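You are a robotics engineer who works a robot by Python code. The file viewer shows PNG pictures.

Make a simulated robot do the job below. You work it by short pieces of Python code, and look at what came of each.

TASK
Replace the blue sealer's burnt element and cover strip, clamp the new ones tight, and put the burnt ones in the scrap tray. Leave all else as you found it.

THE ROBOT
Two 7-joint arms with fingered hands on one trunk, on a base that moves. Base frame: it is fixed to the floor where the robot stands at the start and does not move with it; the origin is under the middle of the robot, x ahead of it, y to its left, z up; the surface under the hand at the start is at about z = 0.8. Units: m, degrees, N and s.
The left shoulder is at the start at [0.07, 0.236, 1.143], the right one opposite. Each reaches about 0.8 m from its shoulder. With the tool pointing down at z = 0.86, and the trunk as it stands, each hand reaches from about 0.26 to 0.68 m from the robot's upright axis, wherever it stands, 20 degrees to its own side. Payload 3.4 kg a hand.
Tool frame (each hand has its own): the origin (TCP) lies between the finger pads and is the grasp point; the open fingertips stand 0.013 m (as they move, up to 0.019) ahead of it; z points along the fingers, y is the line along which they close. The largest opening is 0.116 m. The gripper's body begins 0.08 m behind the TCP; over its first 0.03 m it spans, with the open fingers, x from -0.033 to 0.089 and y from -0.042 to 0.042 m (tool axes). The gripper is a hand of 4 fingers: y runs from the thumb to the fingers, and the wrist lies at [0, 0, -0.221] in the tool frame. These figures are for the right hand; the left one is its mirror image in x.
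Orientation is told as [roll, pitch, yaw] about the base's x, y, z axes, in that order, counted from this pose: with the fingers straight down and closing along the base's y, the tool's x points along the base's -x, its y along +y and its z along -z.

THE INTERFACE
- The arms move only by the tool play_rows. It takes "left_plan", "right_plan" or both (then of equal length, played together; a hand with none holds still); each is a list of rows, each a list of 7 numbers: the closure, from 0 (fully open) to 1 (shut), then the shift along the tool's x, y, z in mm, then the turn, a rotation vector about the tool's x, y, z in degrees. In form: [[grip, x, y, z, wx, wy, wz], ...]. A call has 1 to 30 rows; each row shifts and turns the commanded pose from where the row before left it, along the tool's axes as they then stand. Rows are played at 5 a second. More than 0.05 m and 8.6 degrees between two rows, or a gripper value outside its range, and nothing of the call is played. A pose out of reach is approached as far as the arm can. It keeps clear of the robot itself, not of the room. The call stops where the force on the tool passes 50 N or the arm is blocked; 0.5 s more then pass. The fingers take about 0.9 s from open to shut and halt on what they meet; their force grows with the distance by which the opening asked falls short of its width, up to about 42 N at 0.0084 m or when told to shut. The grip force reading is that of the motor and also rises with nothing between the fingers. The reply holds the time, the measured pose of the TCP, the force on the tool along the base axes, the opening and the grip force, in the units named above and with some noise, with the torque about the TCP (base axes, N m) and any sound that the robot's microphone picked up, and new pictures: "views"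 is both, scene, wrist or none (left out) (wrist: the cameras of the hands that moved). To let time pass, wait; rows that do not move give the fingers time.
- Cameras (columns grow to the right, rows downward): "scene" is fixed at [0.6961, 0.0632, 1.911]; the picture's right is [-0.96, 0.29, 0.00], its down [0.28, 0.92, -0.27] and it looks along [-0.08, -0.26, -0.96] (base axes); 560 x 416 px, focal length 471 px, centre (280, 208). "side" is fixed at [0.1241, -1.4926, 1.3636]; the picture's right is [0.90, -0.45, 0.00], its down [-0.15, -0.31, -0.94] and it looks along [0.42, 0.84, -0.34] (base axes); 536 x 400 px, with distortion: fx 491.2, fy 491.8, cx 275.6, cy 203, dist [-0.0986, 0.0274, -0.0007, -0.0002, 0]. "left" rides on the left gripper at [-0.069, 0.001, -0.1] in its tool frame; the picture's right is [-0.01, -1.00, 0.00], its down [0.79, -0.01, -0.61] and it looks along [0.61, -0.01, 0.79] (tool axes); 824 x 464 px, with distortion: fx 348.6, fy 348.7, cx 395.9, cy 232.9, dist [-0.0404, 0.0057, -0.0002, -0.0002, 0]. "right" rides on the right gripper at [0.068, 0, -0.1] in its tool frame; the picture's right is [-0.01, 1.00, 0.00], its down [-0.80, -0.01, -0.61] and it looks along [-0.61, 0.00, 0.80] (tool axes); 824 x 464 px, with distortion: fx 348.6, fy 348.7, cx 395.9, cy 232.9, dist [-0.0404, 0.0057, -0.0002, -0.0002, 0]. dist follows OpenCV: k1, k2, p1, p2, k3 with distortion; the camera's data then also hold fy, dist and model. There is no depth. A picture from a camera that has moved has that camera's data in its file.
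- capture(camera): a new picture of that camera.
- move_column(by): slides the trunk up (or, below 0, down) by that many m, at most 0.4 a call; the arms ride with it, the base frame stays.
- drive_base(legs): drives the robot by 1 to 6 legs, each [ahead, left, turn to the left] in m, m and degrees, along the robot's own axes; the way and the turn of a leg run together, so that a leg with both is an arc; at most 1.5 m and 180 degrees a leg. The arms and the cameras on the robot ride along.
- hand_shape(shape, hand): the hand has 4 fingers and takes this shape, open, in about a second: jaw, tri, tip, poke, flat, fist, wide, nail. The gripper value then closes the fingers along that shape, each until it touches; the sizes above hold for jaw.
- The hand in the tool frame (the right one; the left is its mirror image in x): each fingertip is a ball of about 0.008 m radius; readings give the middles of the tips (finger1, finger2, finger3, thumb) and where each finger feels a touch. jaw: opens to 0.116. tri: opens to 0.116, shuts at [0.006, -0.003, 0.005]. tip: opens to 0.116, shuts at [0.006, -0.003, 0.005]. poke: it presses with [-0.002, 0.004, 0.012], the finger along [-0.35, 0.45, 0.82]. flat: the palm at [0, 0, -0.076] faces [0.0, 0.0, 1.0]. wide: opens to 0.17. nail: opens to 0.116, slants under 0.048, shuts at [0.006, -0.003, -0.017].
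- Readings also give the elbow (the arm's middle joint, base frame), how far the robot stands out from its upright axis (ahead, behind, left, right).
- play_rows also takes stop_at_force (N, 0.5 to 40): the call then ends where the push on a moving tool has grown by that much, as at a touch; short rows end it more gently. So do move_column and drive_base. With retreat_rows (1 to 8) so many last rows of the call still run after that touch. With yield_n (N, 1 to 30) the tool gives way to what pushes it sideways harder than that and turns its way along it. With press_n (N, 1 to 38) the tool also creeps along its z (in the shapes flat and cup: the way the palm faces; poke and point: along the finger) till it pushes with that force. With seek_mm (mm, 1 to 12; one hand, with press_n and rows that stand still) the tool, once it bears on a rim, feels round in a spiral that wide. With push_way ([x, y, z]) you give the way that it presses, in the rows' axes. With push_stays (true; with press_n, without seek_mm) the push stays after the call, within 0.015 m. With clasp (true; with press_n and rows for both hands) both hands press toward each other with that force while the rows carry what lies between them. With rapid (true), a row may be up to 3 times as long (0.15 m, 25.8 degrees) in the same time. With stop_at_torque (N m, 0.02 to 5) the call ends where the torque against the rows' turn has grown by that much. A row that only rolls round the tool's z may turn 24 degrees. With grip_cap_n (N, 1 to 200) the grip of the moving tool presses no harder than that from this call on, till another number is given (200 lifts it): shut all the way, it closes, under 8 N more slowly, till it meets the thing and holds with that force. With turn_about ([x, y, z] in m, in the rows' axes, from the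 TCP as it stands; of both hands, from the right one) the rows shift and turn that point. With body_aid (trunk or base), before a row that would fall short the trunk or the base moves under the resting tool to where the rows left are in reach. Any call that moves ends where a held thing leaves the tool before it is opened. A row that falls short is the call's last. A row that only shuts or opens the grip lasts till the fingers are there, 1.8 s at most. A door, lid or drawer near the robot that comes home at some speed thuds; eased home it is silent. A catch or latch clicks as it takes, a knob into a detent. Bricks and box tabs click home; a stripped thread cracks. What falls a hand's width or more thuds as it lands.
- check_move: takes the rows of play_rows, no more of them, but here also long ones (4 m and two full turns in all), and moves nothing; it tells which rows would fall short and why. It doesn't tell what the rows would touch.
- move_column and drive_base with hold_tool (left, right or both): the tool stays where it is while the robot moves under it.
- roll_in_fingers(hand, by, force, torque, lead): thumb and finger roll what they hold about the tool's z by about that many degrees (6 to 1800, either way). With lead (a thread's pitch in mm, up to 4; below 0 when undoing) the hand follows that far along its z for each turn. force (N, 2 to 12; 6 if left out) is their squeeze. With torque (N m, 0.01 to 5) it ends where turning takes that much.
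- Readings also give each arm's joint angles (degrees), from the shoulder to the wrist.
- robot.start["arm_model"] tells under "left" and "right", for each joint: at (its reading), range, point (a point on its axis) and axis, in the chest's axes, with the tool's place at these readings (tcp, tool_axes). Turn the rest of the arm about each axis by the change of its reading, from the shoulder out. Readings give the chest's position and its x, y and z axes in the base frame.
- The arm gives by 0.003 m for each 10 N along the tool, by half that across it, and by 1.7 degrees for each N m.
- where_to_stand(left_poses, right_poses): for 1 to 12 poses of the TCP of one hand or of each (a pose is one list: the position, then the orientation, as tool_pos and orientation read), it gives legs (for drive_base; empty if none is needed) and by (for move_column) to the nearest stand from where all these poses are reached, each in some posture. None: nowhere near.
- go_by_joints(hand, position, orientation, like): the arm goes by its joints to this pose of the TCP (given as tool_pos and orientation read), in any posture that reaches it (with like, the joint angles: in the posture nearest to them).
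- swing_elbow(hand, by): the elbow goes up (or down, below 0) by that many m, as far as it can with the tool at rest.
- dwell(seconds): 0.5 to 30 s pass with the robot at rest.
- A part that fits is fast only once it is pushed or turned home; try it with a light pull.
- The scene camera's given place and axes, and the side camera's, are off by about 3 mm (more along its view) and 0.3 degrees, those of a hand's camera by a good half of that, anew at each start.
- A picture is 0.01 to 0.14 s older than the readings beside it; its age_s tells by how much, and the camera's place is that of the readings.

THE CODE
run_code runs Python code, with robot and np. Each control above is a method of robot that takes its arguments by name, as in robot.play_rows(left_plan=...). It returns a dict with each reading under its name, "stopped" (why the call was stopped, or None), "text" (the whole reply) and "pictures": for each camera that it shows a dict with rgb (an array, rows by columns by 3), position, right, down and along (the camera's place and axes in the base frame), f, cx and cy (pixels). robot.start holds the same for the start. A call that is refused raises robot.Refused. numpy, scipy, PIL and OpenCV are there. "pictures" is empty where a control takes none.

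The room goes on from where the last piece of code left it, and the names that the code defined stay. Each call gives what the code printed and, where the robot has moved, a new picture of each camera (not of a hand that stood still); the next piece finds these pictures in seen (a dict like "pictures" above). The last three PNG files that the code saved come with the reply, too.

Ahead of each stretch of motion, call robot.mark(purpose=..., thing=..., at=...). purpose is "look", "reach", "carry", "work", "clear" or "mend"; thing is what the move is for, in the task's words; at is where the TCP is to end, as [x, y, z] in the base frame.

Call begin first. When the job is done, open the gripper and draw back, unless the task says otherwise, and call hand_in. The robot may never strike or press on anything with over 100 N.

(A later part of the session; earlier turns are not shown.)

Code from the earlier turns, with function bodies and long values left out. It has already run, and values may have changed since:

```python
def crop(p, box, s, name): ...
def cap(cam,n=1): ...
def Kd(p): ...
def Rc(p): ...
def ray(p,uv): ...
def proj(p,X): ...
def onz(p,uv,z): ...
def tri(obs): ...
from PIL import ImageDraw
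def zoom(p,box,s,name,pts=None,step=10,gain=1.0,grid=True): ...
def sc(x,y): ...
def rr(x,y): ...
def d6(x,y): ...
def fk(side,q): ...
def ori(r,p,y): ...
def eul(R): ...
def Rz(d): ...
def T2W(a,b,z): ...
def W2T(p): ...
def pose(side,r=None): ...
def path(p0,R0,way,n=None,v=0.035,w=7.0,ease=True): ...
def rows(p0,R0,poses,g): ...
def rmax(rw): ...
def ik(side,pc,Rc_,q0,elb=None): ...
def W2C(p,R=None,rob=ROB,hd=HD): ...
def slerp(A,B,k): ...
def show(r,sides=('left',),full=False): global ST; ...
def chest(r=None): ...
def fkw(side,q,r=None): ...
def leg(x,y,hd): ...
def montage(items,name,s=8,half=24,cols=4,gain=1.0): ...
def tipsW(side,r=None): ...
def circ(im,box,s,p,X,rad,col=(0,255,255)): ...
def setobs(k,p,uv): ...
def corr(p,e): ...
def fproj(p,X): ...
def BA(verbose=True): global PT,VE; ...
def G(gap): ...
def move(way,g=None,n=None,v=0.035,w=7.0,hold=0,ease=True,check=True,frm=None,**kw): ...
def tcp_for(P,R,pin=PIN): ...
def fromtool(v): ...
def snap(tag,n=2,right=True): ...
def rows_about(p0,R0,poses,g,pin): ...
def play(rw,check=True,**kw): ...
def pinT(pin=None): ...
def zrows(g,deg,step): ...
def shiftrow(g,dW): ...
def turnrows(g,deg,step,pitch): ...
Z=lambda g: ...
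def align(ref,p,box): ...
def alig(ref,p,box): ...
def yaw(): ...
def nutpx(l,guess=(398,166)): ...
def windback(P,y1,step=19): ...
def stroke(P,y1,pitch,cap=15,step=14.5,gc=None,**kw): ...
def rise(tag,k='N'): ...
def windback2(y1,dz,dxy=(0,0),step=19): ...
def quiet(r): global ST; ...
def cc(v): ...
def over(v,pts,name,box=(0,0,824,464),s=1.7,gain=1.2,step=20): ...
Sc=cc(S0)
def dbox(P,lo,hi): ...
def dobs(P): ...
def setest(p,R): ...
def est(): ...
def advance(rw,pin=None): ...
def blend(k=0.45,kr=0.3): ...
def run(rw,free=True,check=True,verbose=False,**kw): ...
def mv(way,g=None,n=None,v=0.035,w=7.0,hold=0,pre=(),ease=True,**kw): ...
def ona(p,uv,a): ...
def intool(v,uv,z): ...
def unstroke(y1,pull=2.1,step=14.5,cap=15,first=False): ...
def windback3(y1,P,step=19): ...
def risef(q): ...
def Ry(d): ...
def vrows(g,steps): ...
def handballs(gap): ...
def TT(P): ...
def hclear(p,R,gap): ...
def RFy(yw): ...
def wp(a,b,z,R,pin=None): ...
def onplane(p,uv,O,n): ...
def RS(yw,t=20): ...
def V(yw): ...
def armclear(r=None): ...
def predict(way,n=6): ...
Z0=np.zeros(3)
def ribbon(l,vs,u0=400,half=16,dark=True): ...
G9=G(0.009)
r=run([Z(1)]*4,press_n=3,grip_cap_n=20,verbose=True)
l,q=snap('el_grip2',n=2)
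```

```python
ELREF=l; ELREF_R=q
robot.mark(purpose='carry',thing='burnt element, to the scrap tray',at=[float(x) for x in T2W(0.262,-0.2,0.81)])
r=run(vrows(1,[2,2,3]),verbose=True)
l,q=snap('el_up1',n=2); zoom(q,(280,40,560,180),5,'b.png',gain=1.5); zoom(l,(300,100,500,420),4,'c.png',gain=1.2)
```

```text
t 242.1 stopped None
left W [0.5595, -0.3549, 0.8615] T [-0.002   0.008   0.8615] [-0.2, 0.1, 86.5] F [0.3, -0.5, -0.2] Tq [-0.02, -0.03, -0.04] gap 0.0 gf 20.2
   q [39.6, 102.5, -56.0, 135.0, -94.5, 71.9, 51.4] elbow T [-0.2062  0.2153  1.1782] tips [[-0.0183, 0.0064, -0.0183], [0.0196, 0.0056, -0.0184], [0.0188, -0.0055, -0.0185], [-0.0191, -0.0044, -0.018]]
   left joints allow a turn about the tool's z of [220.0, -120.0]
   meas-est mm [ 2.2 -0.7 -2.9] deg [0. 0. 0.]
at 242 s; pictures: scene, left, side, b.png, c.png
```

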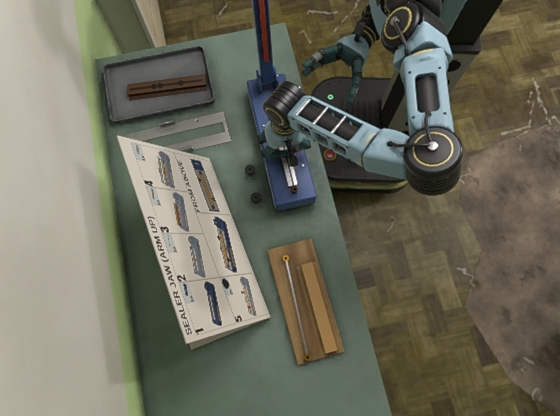

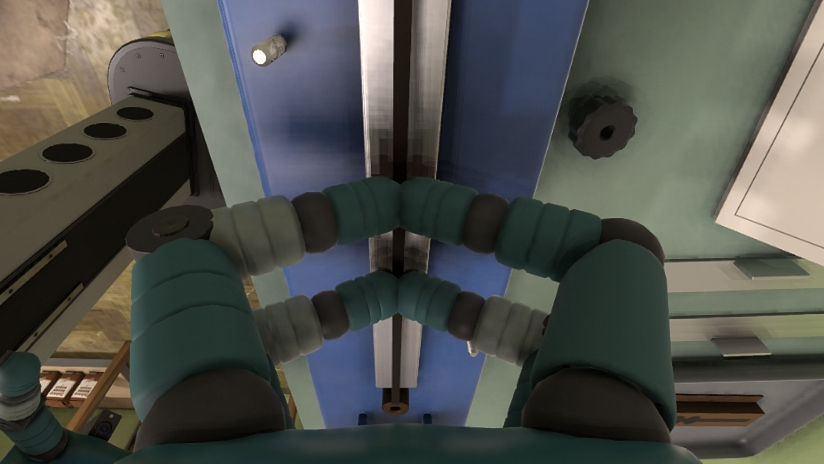

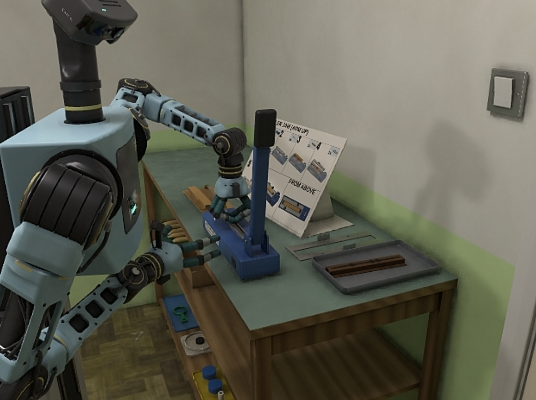

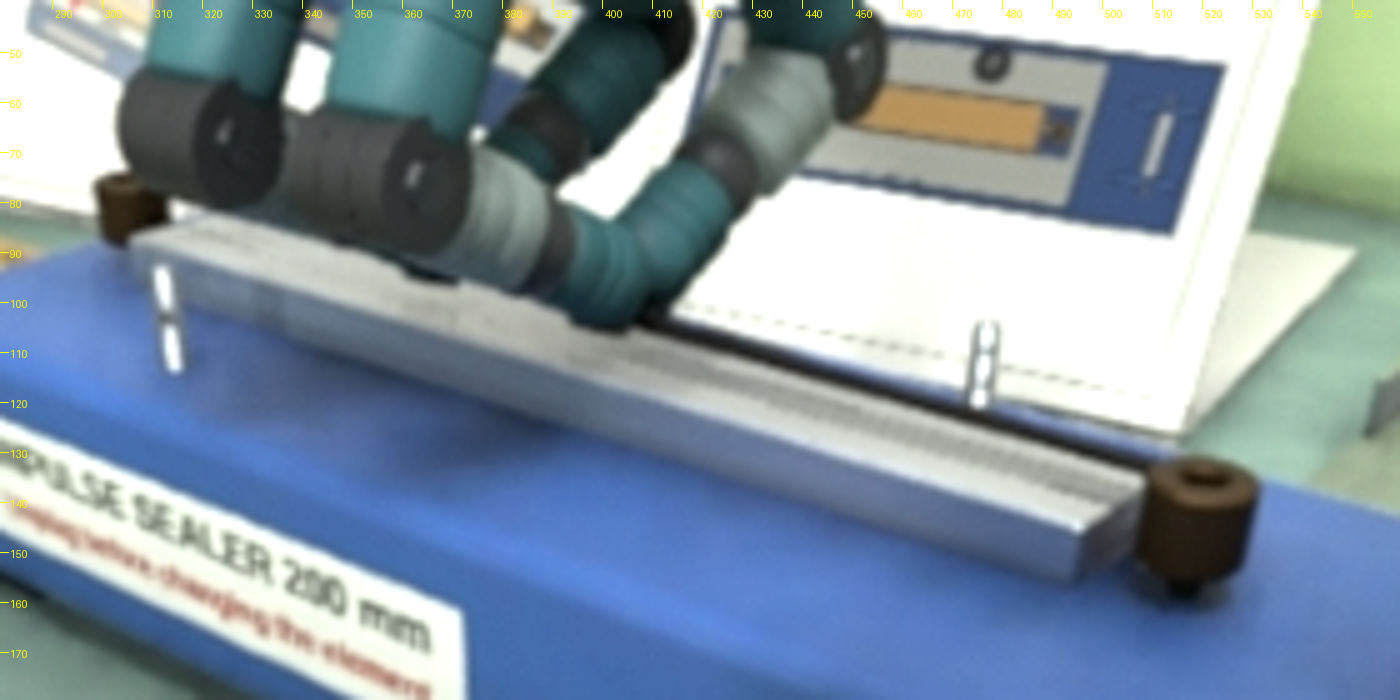

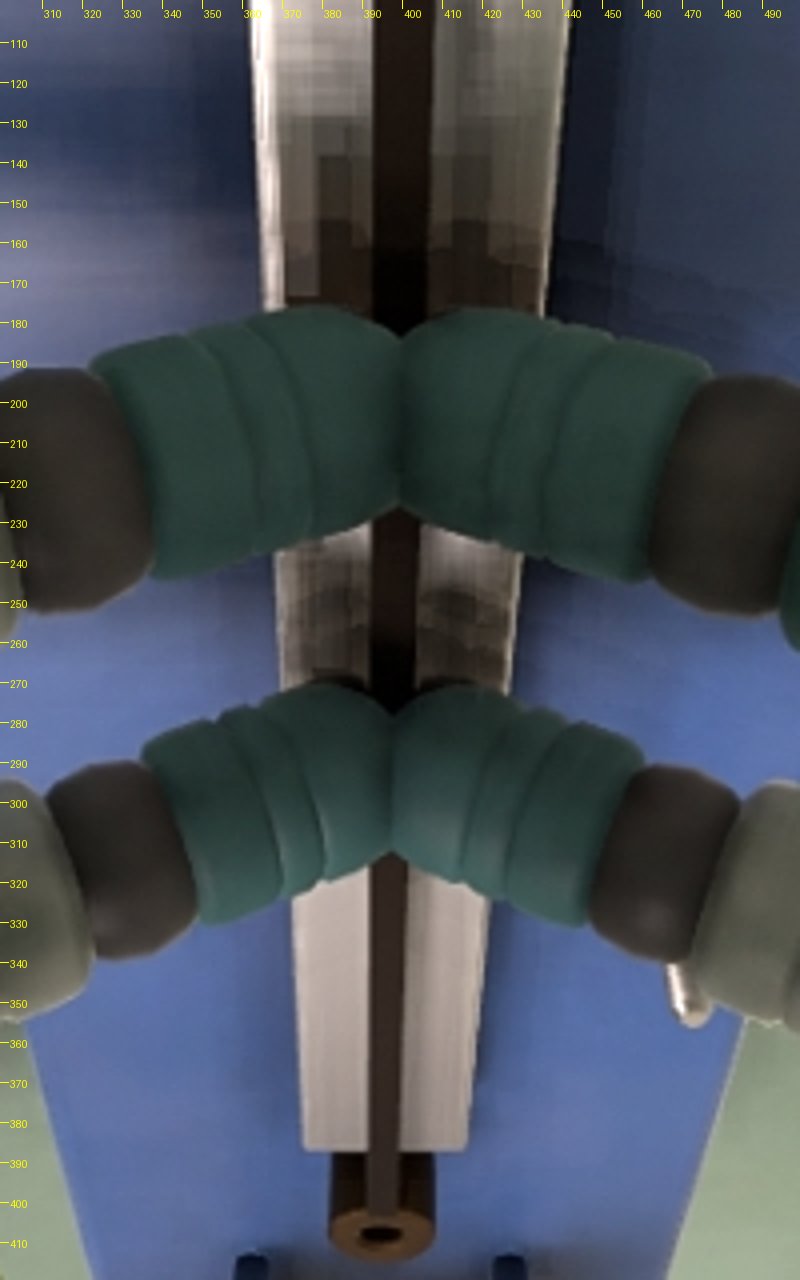

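```python
r=run(vrows(1,[5,8,10,10,6]))
l,q=snap('el_up2',n=3); POSTV=(l,q); zoom(q,(280,20,560,180),5,'b.png',gain=1.5); zoom(l,(250,0,550,420),3,'c.png',gain=1.2)
way=[wp(0.055,0.003,0.905,V(95),Z0),wp(0.125,-0.04,0.90,V(135),Z0),wp(0.19,-0.11,0.885,V(168),Z0),wp(0.245,-0.185,0.862,V(175),Z0),wp(0.262,-0.207,0.84,V(175),Z0)]
print(predict(way+[wp(0.262,-0.207,0.807,V(175),Z0)],n=25))
p,R=est(); E=np.array([[x,0,0.0] for x in np.linspace(-0.115,0.126,20)]); print(np.array([dobs(TT(p+E@R.T)).min()-0.007 for p,R in path(p,R,way,v=0.028,w=6.5)]))
```

```text
t 243.5 None pin [ -3.6  27.3 896.7] [-0.2, 0.1, 86.5] F [0.1, -0.1, -0.4] Tq [0.03, -0.01, 0.0] gf 19.4 q4 136.3 []
   meas-est mm [-0.4 -0.1 -0.4] deg [0. 0. 0.]
(array([  68.,   16.,  -59.,   38., -122.,   88.,  121.]), (array([0.133, 0.115]), array([-0.009, -0.064,  1.055]), array([ 0.26 , -0.205,  1.029])))
[0.0144 0.025  0.041  0.0409 0.0405 0.0399 0.0391 0.0381 0.0369 0.0356 0.0338 0.0314 0.0299 0.0304 0.0343 0.0429 0.0455 0.0388 0.0317 0.0216 0.009 ]
at 244 s; pictures: scene, left, side, b.png, c.png
```

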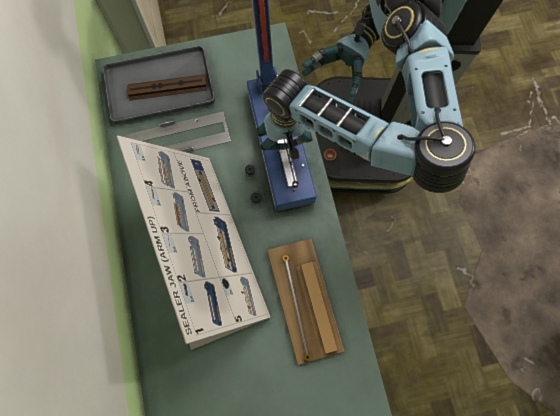

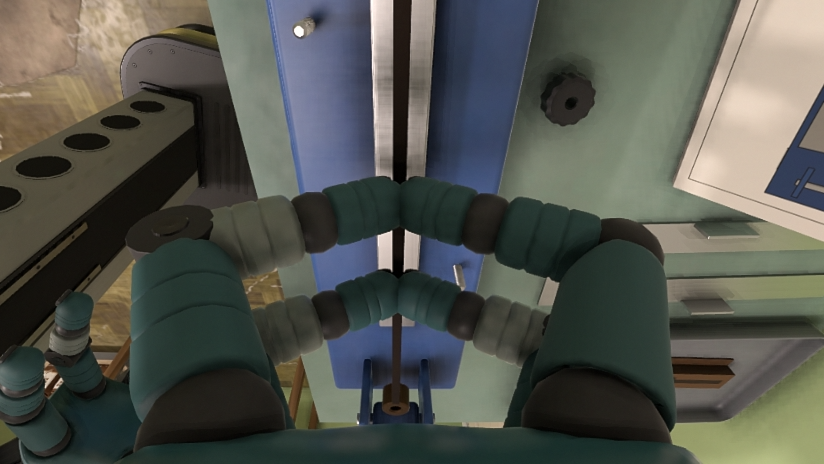

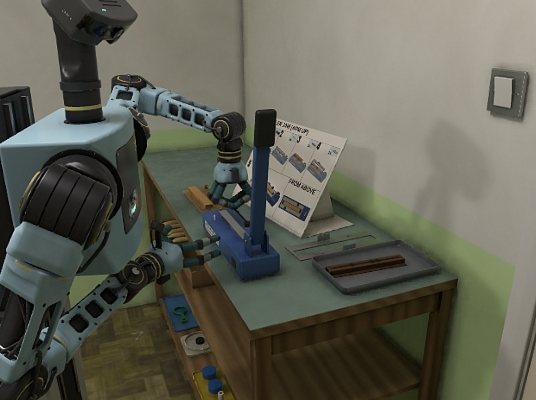

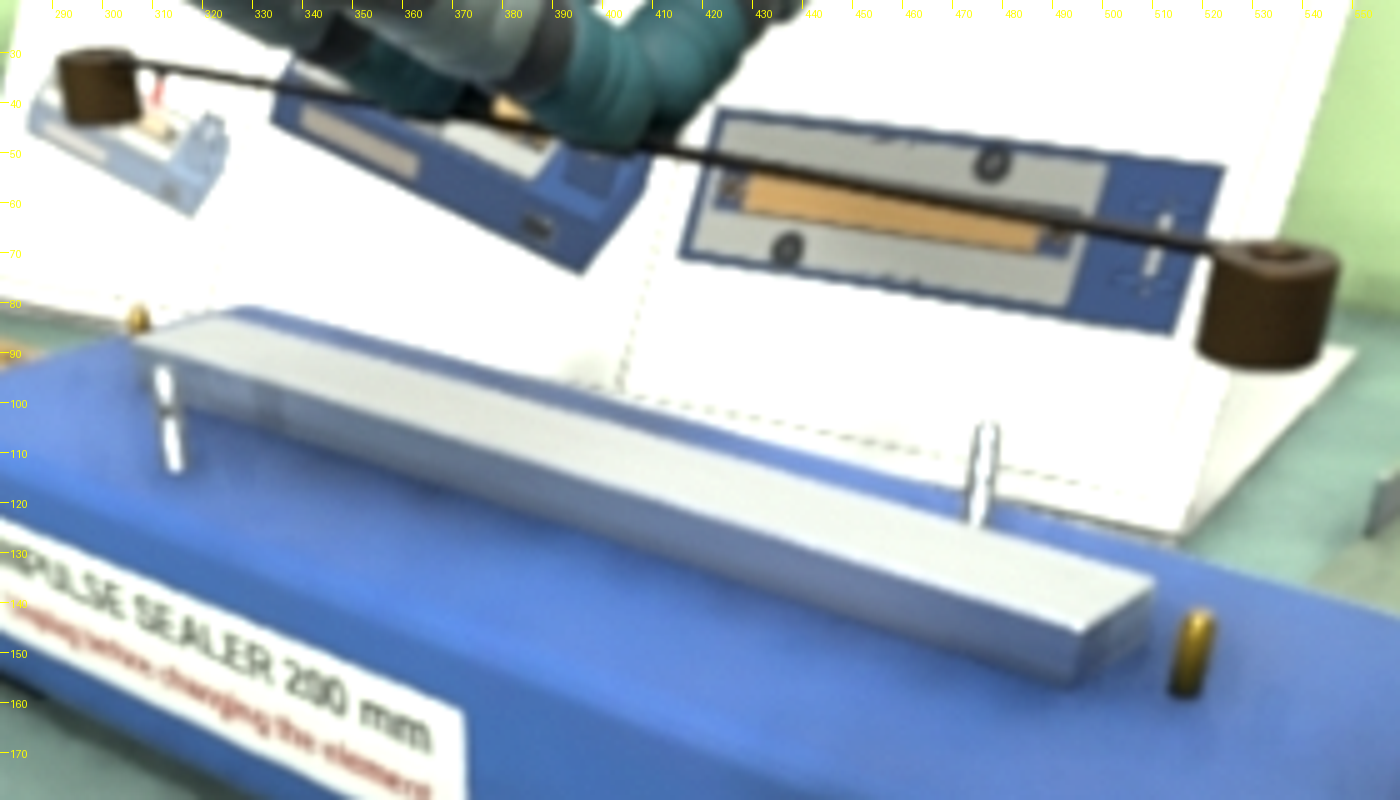

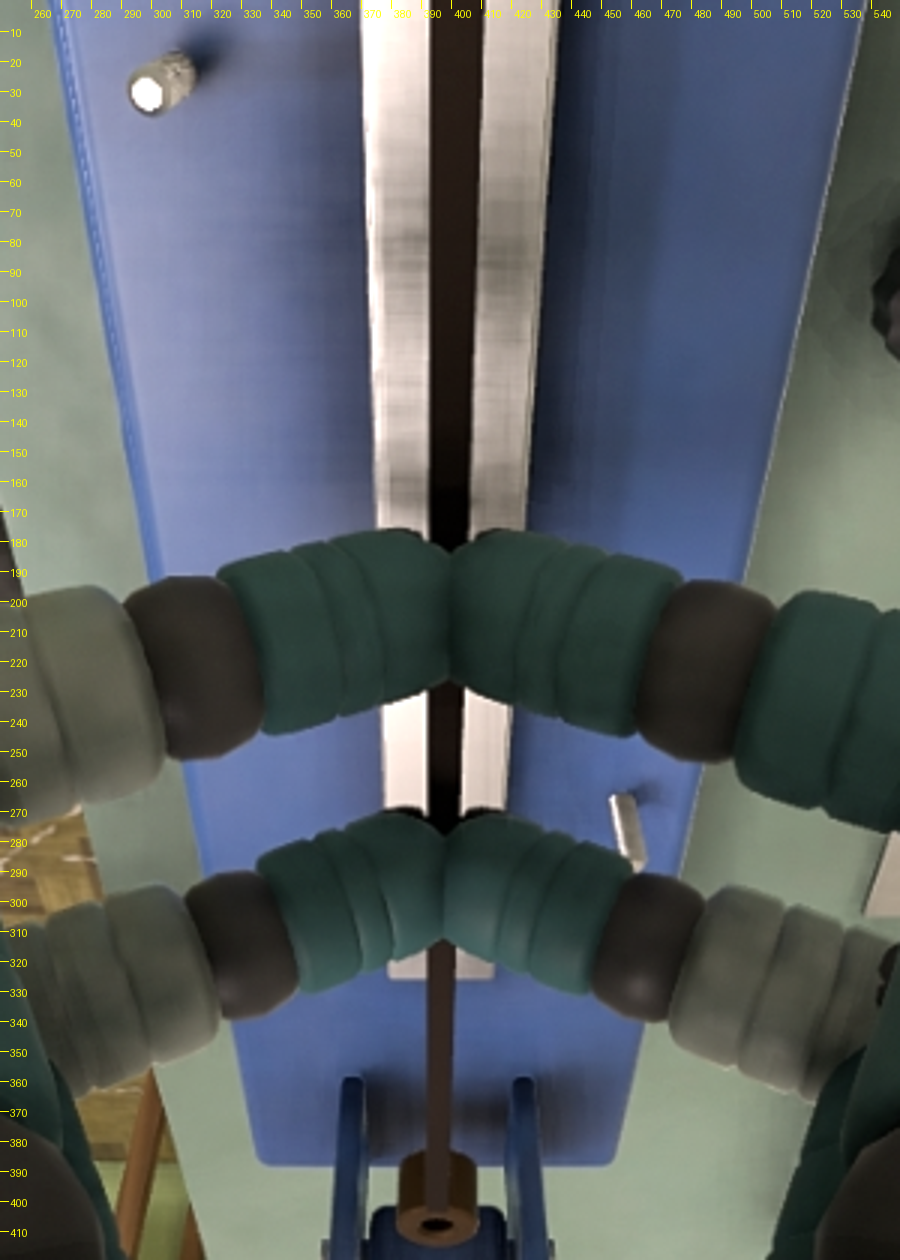

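```python
mv(way,v=0.028,w=6.5,hold=1,verbose=True); print(armclear())
l,q=snap('el_tray',n=2); w=cc(l); Sn=cap('scene',3); Sn['cam']='scene'
p,R=pose('left')
over(l,[T2W(a,b,0.806) for a in(0.39,0.40) for b in (-0.19,-0.207,-0.225)],'a.png',box=(200,150,600,440),s=3.2,gain=1.8); zoom(cc(Sn),(90,30,250,160),7,'b.png',pts=[p+R@[-0.1075,0,0],T2W(0.14,-0.207,0.822)],gain=1.3)
```

```text
t 248.4 stopped None
left W [0.8103, -0.5856, 0.8369] T [ 0.2624 -0.207   0.8369] [-0.1, -0.3, 175.0] F [0.4, 0.1, -1.0] Tq [0.0, 0.0, -0.01] gap 0.0 gf 19.6
   q [69.6, 17.4, -56.6, 42.4, -122.7, 92.7, 121.9] elbow T [-0.0024 -0.0611  1.065 ] tips [[-0.0183, 0.0064, -0.0183], [0.0196, 0.0056, -0.0184], [0.0188, -0.0055, -0.0185], [-0.0191, -0.0044, -0.018]]
   left joints allow a turn about the tool's z of [290.0, -50.0]
   meas-est mm [ 0.4  0.  -3.1] deg [ 0.13  0.29 -0.  ]
(array([0.14 , 0.122]), array([-0.005, -0.059,  1.062]), array([ 0.262, -0.206,  1.06 ]))
at 248 s; pictures: scene, left, side, a.png, b.png
```

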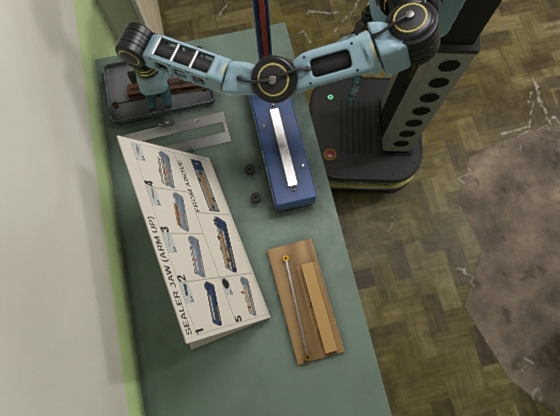

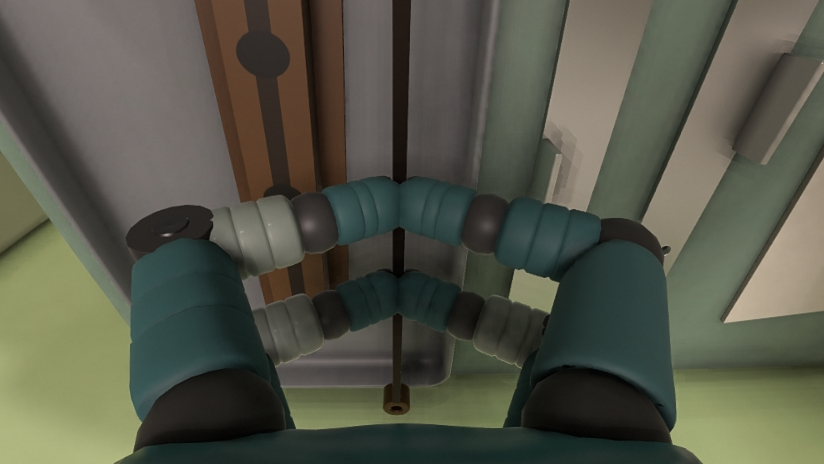

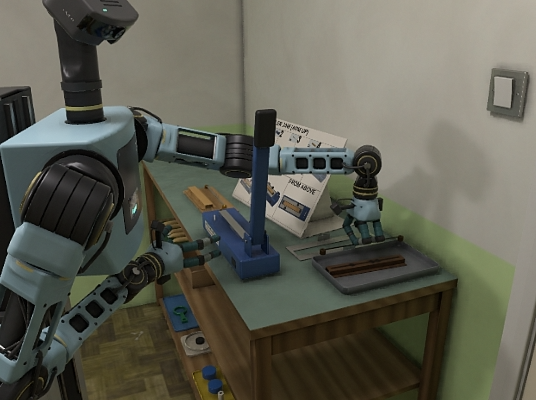

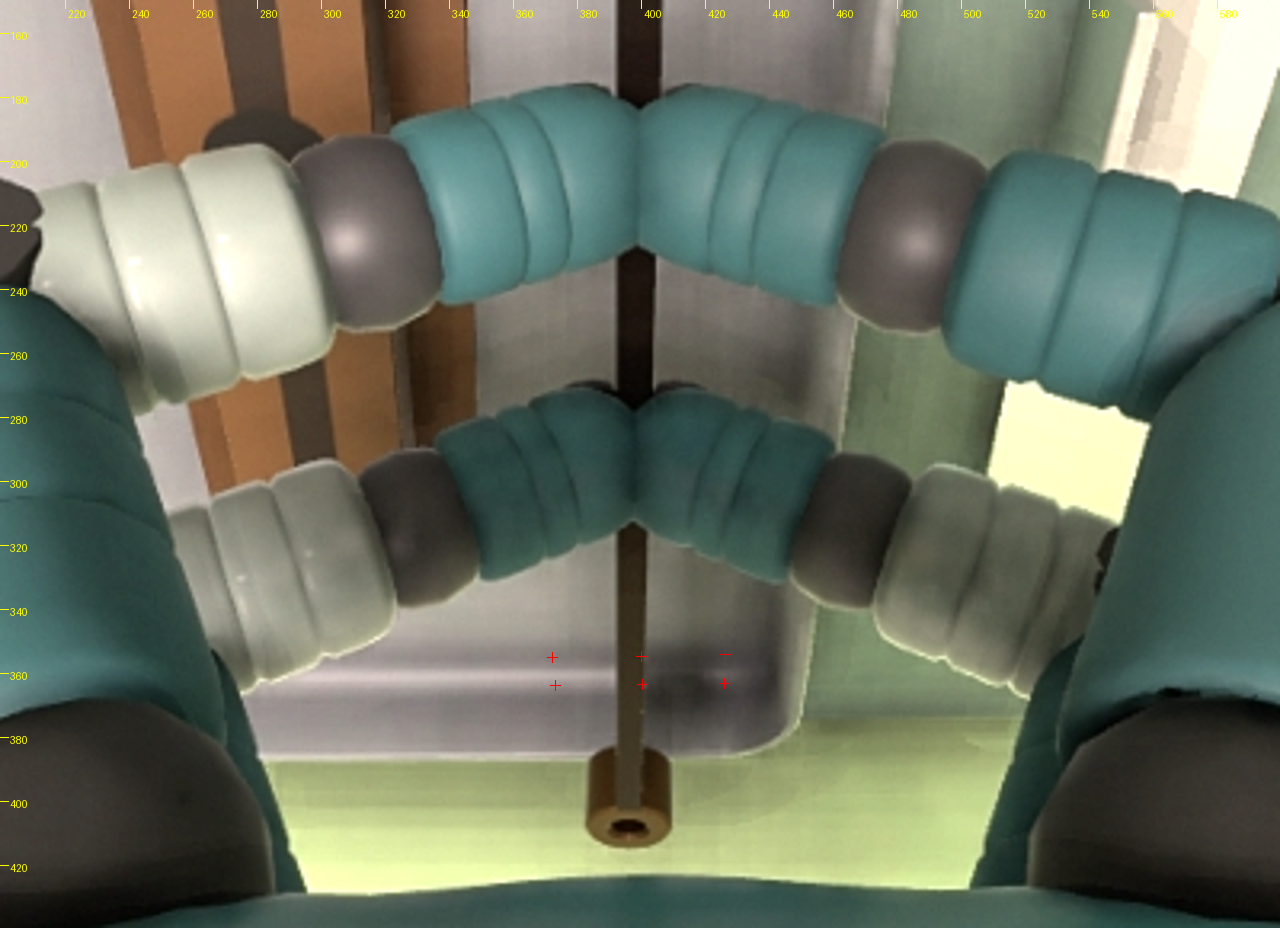

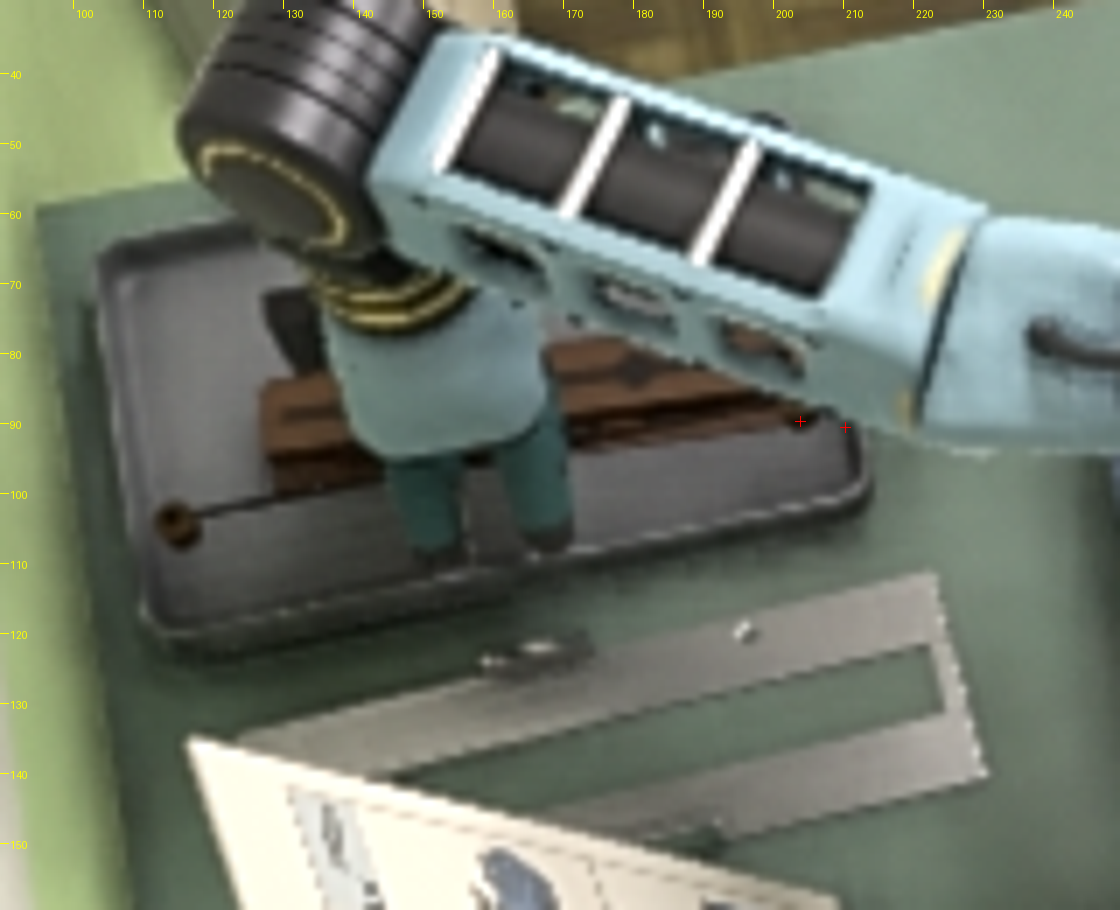

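```python
mv([wp(0.2628,-0.207,0.813,V(175),Z0)],v=0.012,n=3)
r=run(vrows(1,[-1.5]*7),stop_at_force=1.0,verbose=True)
l,q=snap('el_tray2',n=1); zoom(l,(200,150,600,440),3.2,'a.png',gain=1.8)
```

```text
t 249.5 None pin [ 246.  -206.8  806.8] [0.0, -0.3, 175.0] F [-0.3, -1.1, -1.1] Tq [0.01, 0.02, 0.0] gf 20.5 q4 38.6 []
   meas-est mm [ 2.3 -0.3 -1.3] deg [0.03 0.3  0.  ]
t 251.4 stopped stopped in row 7 (left hand): the force on the tool changed by as much as was asked; the commanded pose now lies on the row's line, as far along as the tool got
left W [0.815, -0.5859, 0.8049] T [ 0.2671 -0.207   0.8049] [0.0, 0.0, 175.0] F [1.2, -0.4, 0.0] Tq [0.02, -0.1, -0.05] gap 0.0 gf 20.1
   q [68.0, 15.3, -57.6, 37.2, -123.3, 87.9, 119.9] elbow T [-0.0076 -0.0683  1.05  ] tips [[-0.0183, 0.0064, -0.0183], [0.0196, 0.0056, -0.0184], [0.0188, -0.0055, -0.0185], [-0.0191, -0.0044, -0.018]]
   left joints allow a turn about the tool's z of [290.0, -50.0]
   stopped in row 7 (left hand) the force on the tool changed by as much as was asked; the commanded pose now lies on the row's line, as far along as the tool got
at 251 s; pictures: scene, left, side, a.png
```

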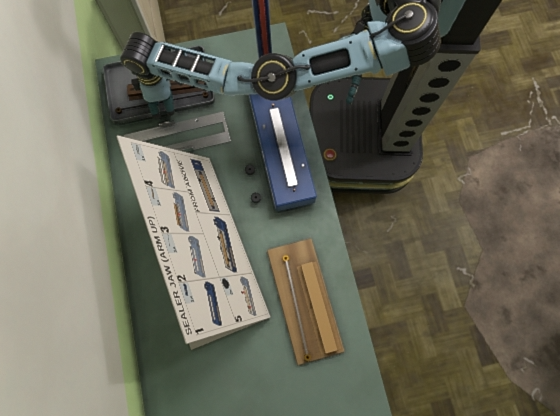

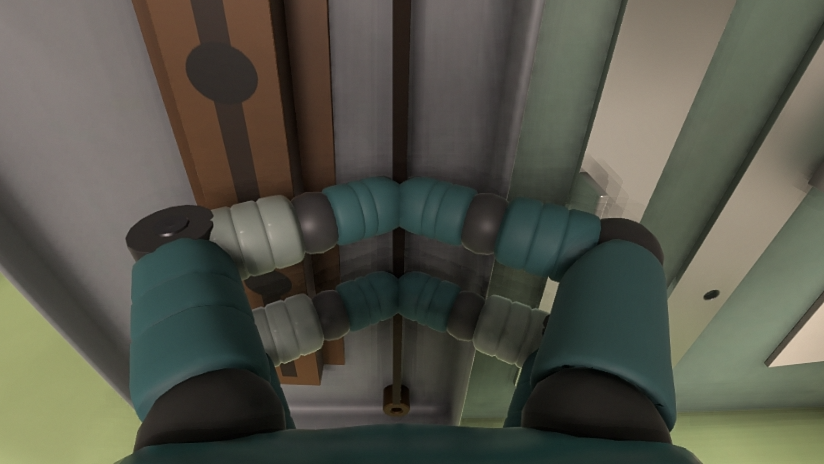

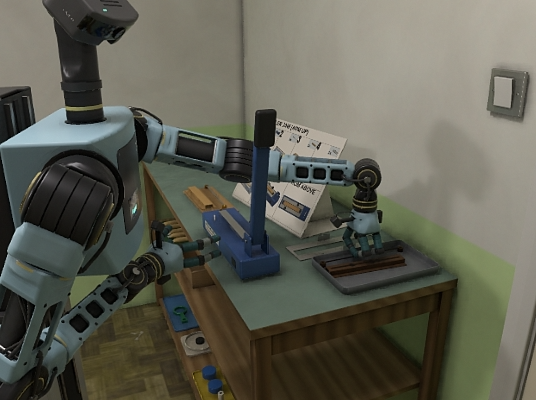

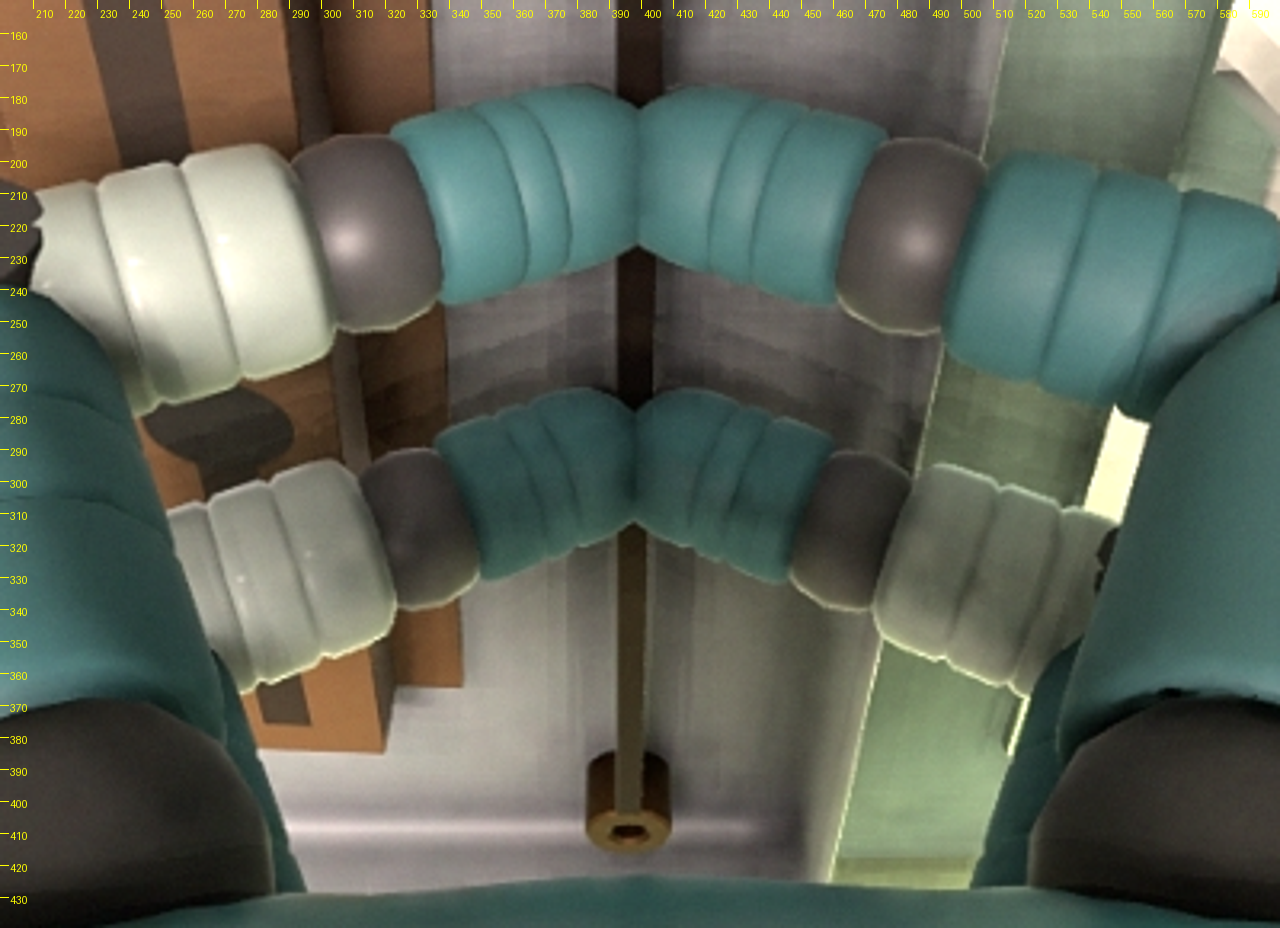

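```python
eR=W2T(onz(Sc,(285,257.5),0.8195)); eL=W2T(onz(Sc,(307,356.7),0.8195)); print(eR,eL,np.linalg.norm(eL-eR)); ec=(eR+eL)/2; eang=np.degrees(np.arctan2(-(eL-eR)[0],(eL-eR)[1])); print(ec,eang)
p,R=est(); setest(np.r_[p[:2]+[0.002,0],p[2]],V(175)); p,R=est()
robot.mark(purpose='clear',thing='burnt element, let go in the scrap tray',at=[float(x) for x in p+[0,0,0.03]])
r=run([Z(G9)]+vrows(G9,[10,16]),grip_cap_n=20)
l,q=snap('el_left',n=1); TRAY2=l
robot.mark(purpose='reach',thing='new element on the board',at=[float(x) for x in T2W(ec[0],ec[1]+0.003,0.809)])
RE=V(86.5+eang)
way=[wp(0.225,-0.155,0.87,V(172),Z0),wp(0.135,-0.02,0.905,V(145),Z0),wp(0.07,0.19,0.90,V(102),Z0),wp(ec[0],ec[1]-0.01,0.862,RE,Z0),wp(ec[0],ec[1]+0.003,0.835,RE,Z0)]
p,R=est(); print(np.array([hclear(p,R,0.1) for p,R in path(p,R,way,v=0.037,w=7)]))
mv(way,v=0.037,g=G(0.013),hold=1,verbose=True)
l,q=snap('ne_pre',n=3); zoom(l,(250,0,550,430),3,'a.png',gain=1.1); zoom(TRAY2,(200,0,600,440),2.5,'b.png',gain=1.8)
```

```text
[0.0521 0.2596 0.8195] [0.0557 0.4865 0.8195] 0.2269095609908894
[0.0539 0.373  0.8195] -0.9205542383553114
t 253.0 None pin [ 245.2 -205.9  825.9] [0.0, -0.2, 175.1] F [0.4, 1.4, -0.1] Tq [-0.03, 0.04, 0.01] gf 0.2 q4 41.8 []
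   meas-est mm [-1.6  0.7 -0.1] deg [0.02 0.2  0.1 ]
[0.007  0.0208 0.0321 0.0411 0.0254 0.0076 0.0158 0.0243 0.0288 0.0331 0.0335 0.0327 0.0317 0.0305 0.0361 0.0434 0.0405 0.0353 0.0293 0.023  0.0161 0.0015]
t 258.4 stopped None
left W [0.6335, 0.0098, 0.8359] T [0.0496 0.3765 0.8359] [0.3, 0.0, 85.6] F [-0.4, 0.1, -0.6] Tq [-0.02, 0.0, 0.02] gap 0.0117 gf 0.1
   q [37.4, 97.0, -66.4, 56.4, -68.7, 69.9, -28.9] elbow T [-0.1907  0.2111  1.1532] tips [[-0.0188, 0.0139, -0.0168], [0.0195, 0.0141, -0.0166], [0.0186, -0.0137, -0.0166], [-0.0186, -0.0143, -0.0164]]
   left joints allow a turn about the tool's z of [140.0, -200.0]
   meas-est mm [-4.3  0.5  0.9] deg [0.02 0.3  0.02]
at 258 s; pictures: scene, left, side, a.png, b.png
```

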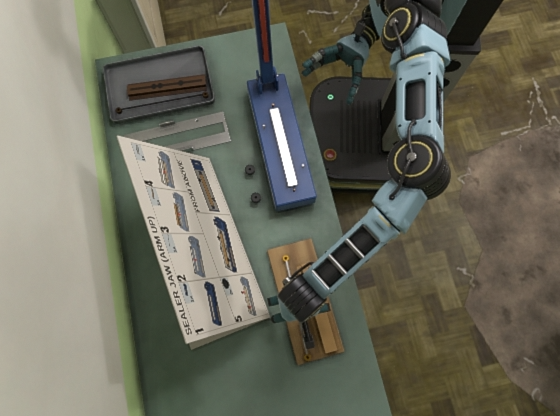

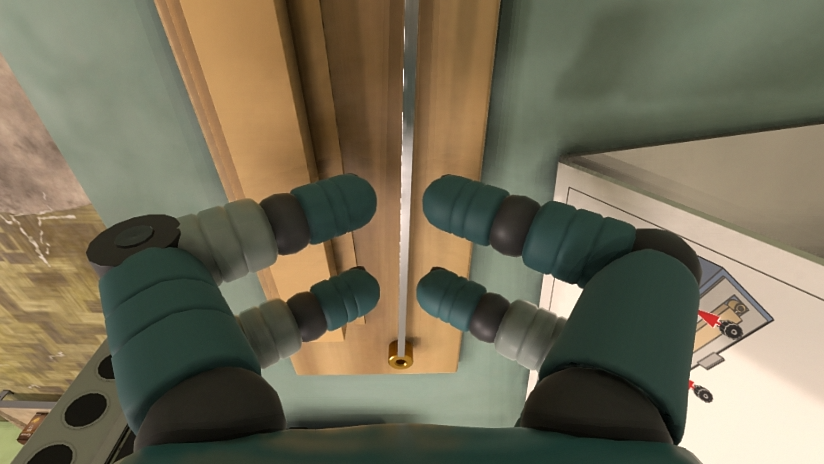

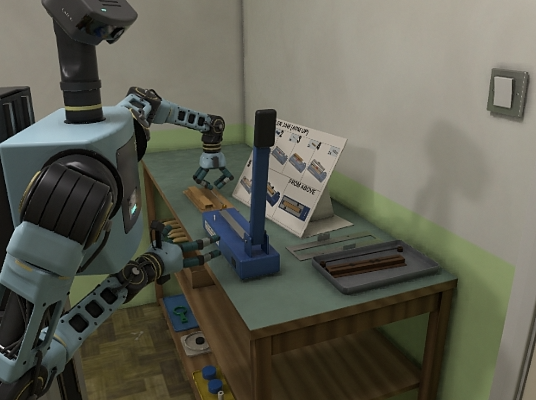

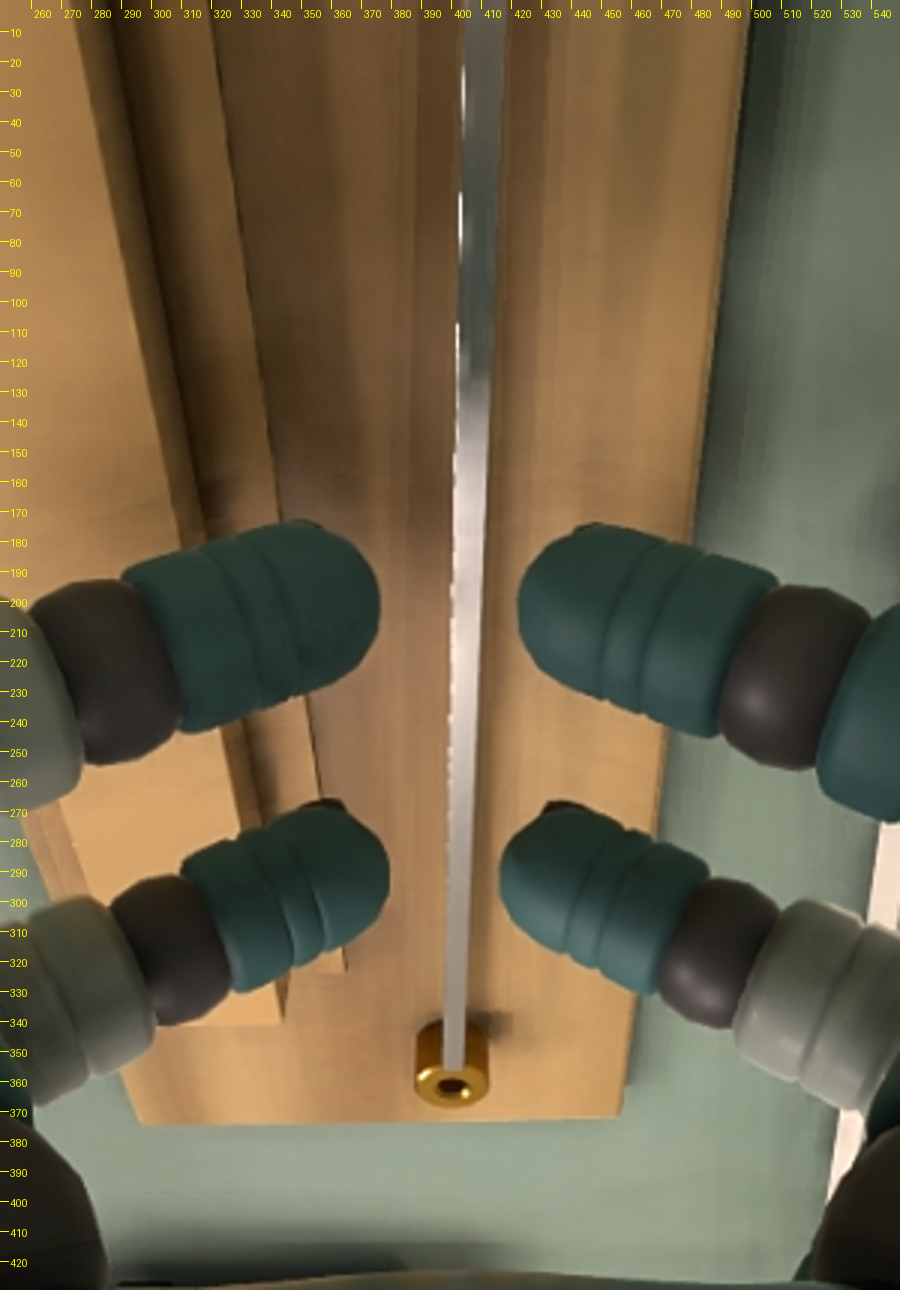

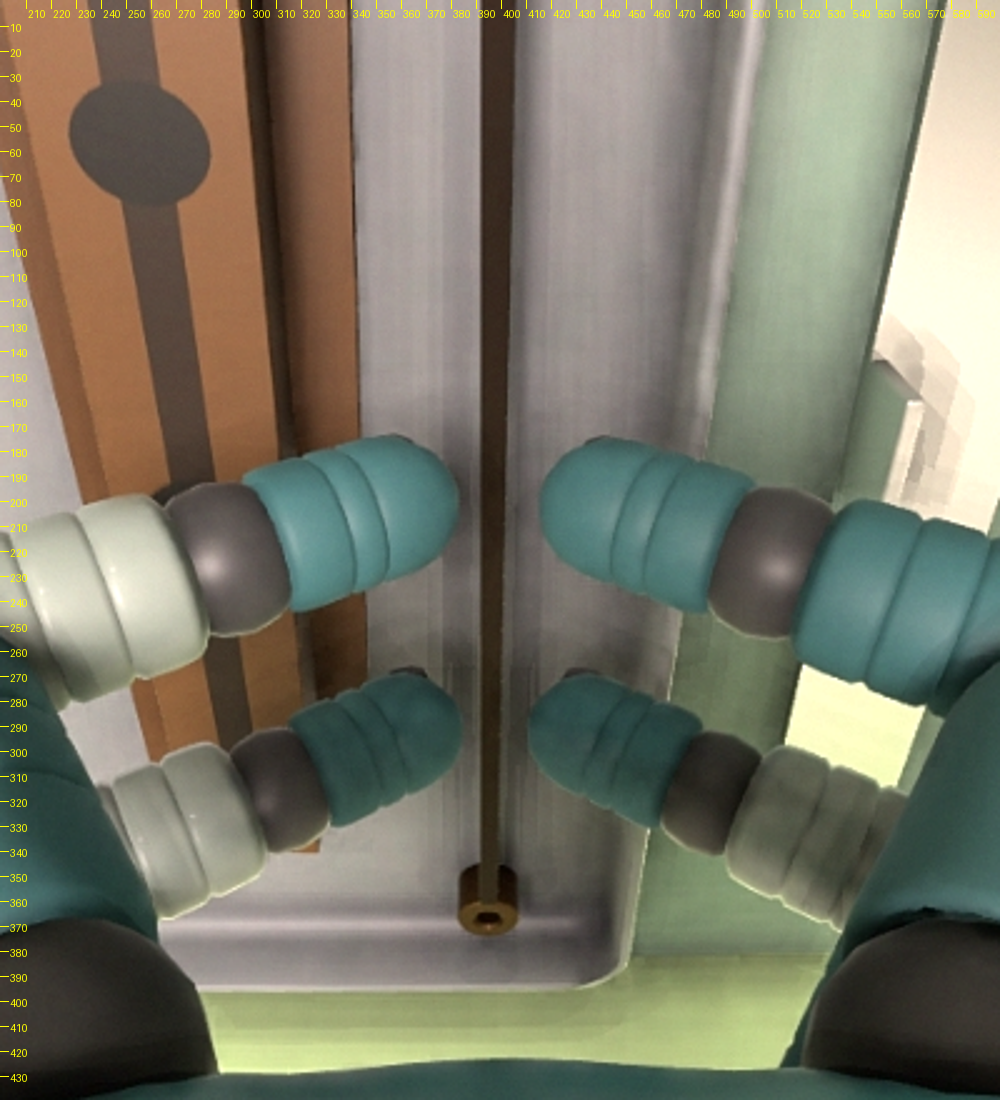

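```python
NEPRE=l
def ring(X,r,n=40): return [np.array(X)+r*np.array([np.cos(t),np.sin(t),0]) for t in np.linspace(0,2*np.pi,n)]
def dots(v,box,s,sets,name,gain=1.3):
    im=zoom(v,box,s,name,gain=gain,step=5 if box[2]-box[0]<80 else 10); d=ImageDraw.Draw(im)
    for pts,col in sets:
        for u,vv in fproj(v,np.array(pts)): x=(u-box[0]+.5)*s;y=(vv-box[1]+.5)*s; d.ellipse([x-1,y-1,x+1,y+1],fill=col)
    im.save(name); return im
lu,qu=POSTV
X,e=tri([(cc(lu),(395,407.5)),(cc(qu),(534,69.8))]); print(W2T(X),e,lu['pose'][1].T@(X-lu['pose'][0]))
w=cc(qu); w['cx']-=(fproj(w,X)[0][0]-534); w['cy']-=(fproj(w,X)[0][1]-69.8)
dots(w,(510,60,556,100),18,[(ring(X,0.007),(0,255,255)),(ring(X-[0,0,0.011],0.007),(255,0,0)),(ring(X-[0,0,0.013],0.007),(255,255,0)),(ring(X,0.003),(0,255,0))],'a.png',gain=2)
w=cc(lu); w['cx']-=(fproj(w,X)[0][0]-395); w['cy']-=(fproj(w,X)[0][1]-407.5)
dots(w,(372,375,418,420),18,[(ring(X,0.007),(0,255,255)),(ring(X-[0,0,0.011],0.007),(255,0,0)),(ring(X-[0,0,0.013],0.007),(255,255,0)),(ring(X,0.003),(0,255,0))],'b.png',gain=2)
zoom(NEPRE,(378,330,424,375),18,'c.png',step=5,gain=1.2)
```

```text
[-0.0036 -0.1092  0.9119] [array([0.4, 1.2]), array([-0.8,  1. ])] [ 0.1175 -0.0001 -0.01  ]
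at 258 s; pictures: a.png, b.png, c.png
```

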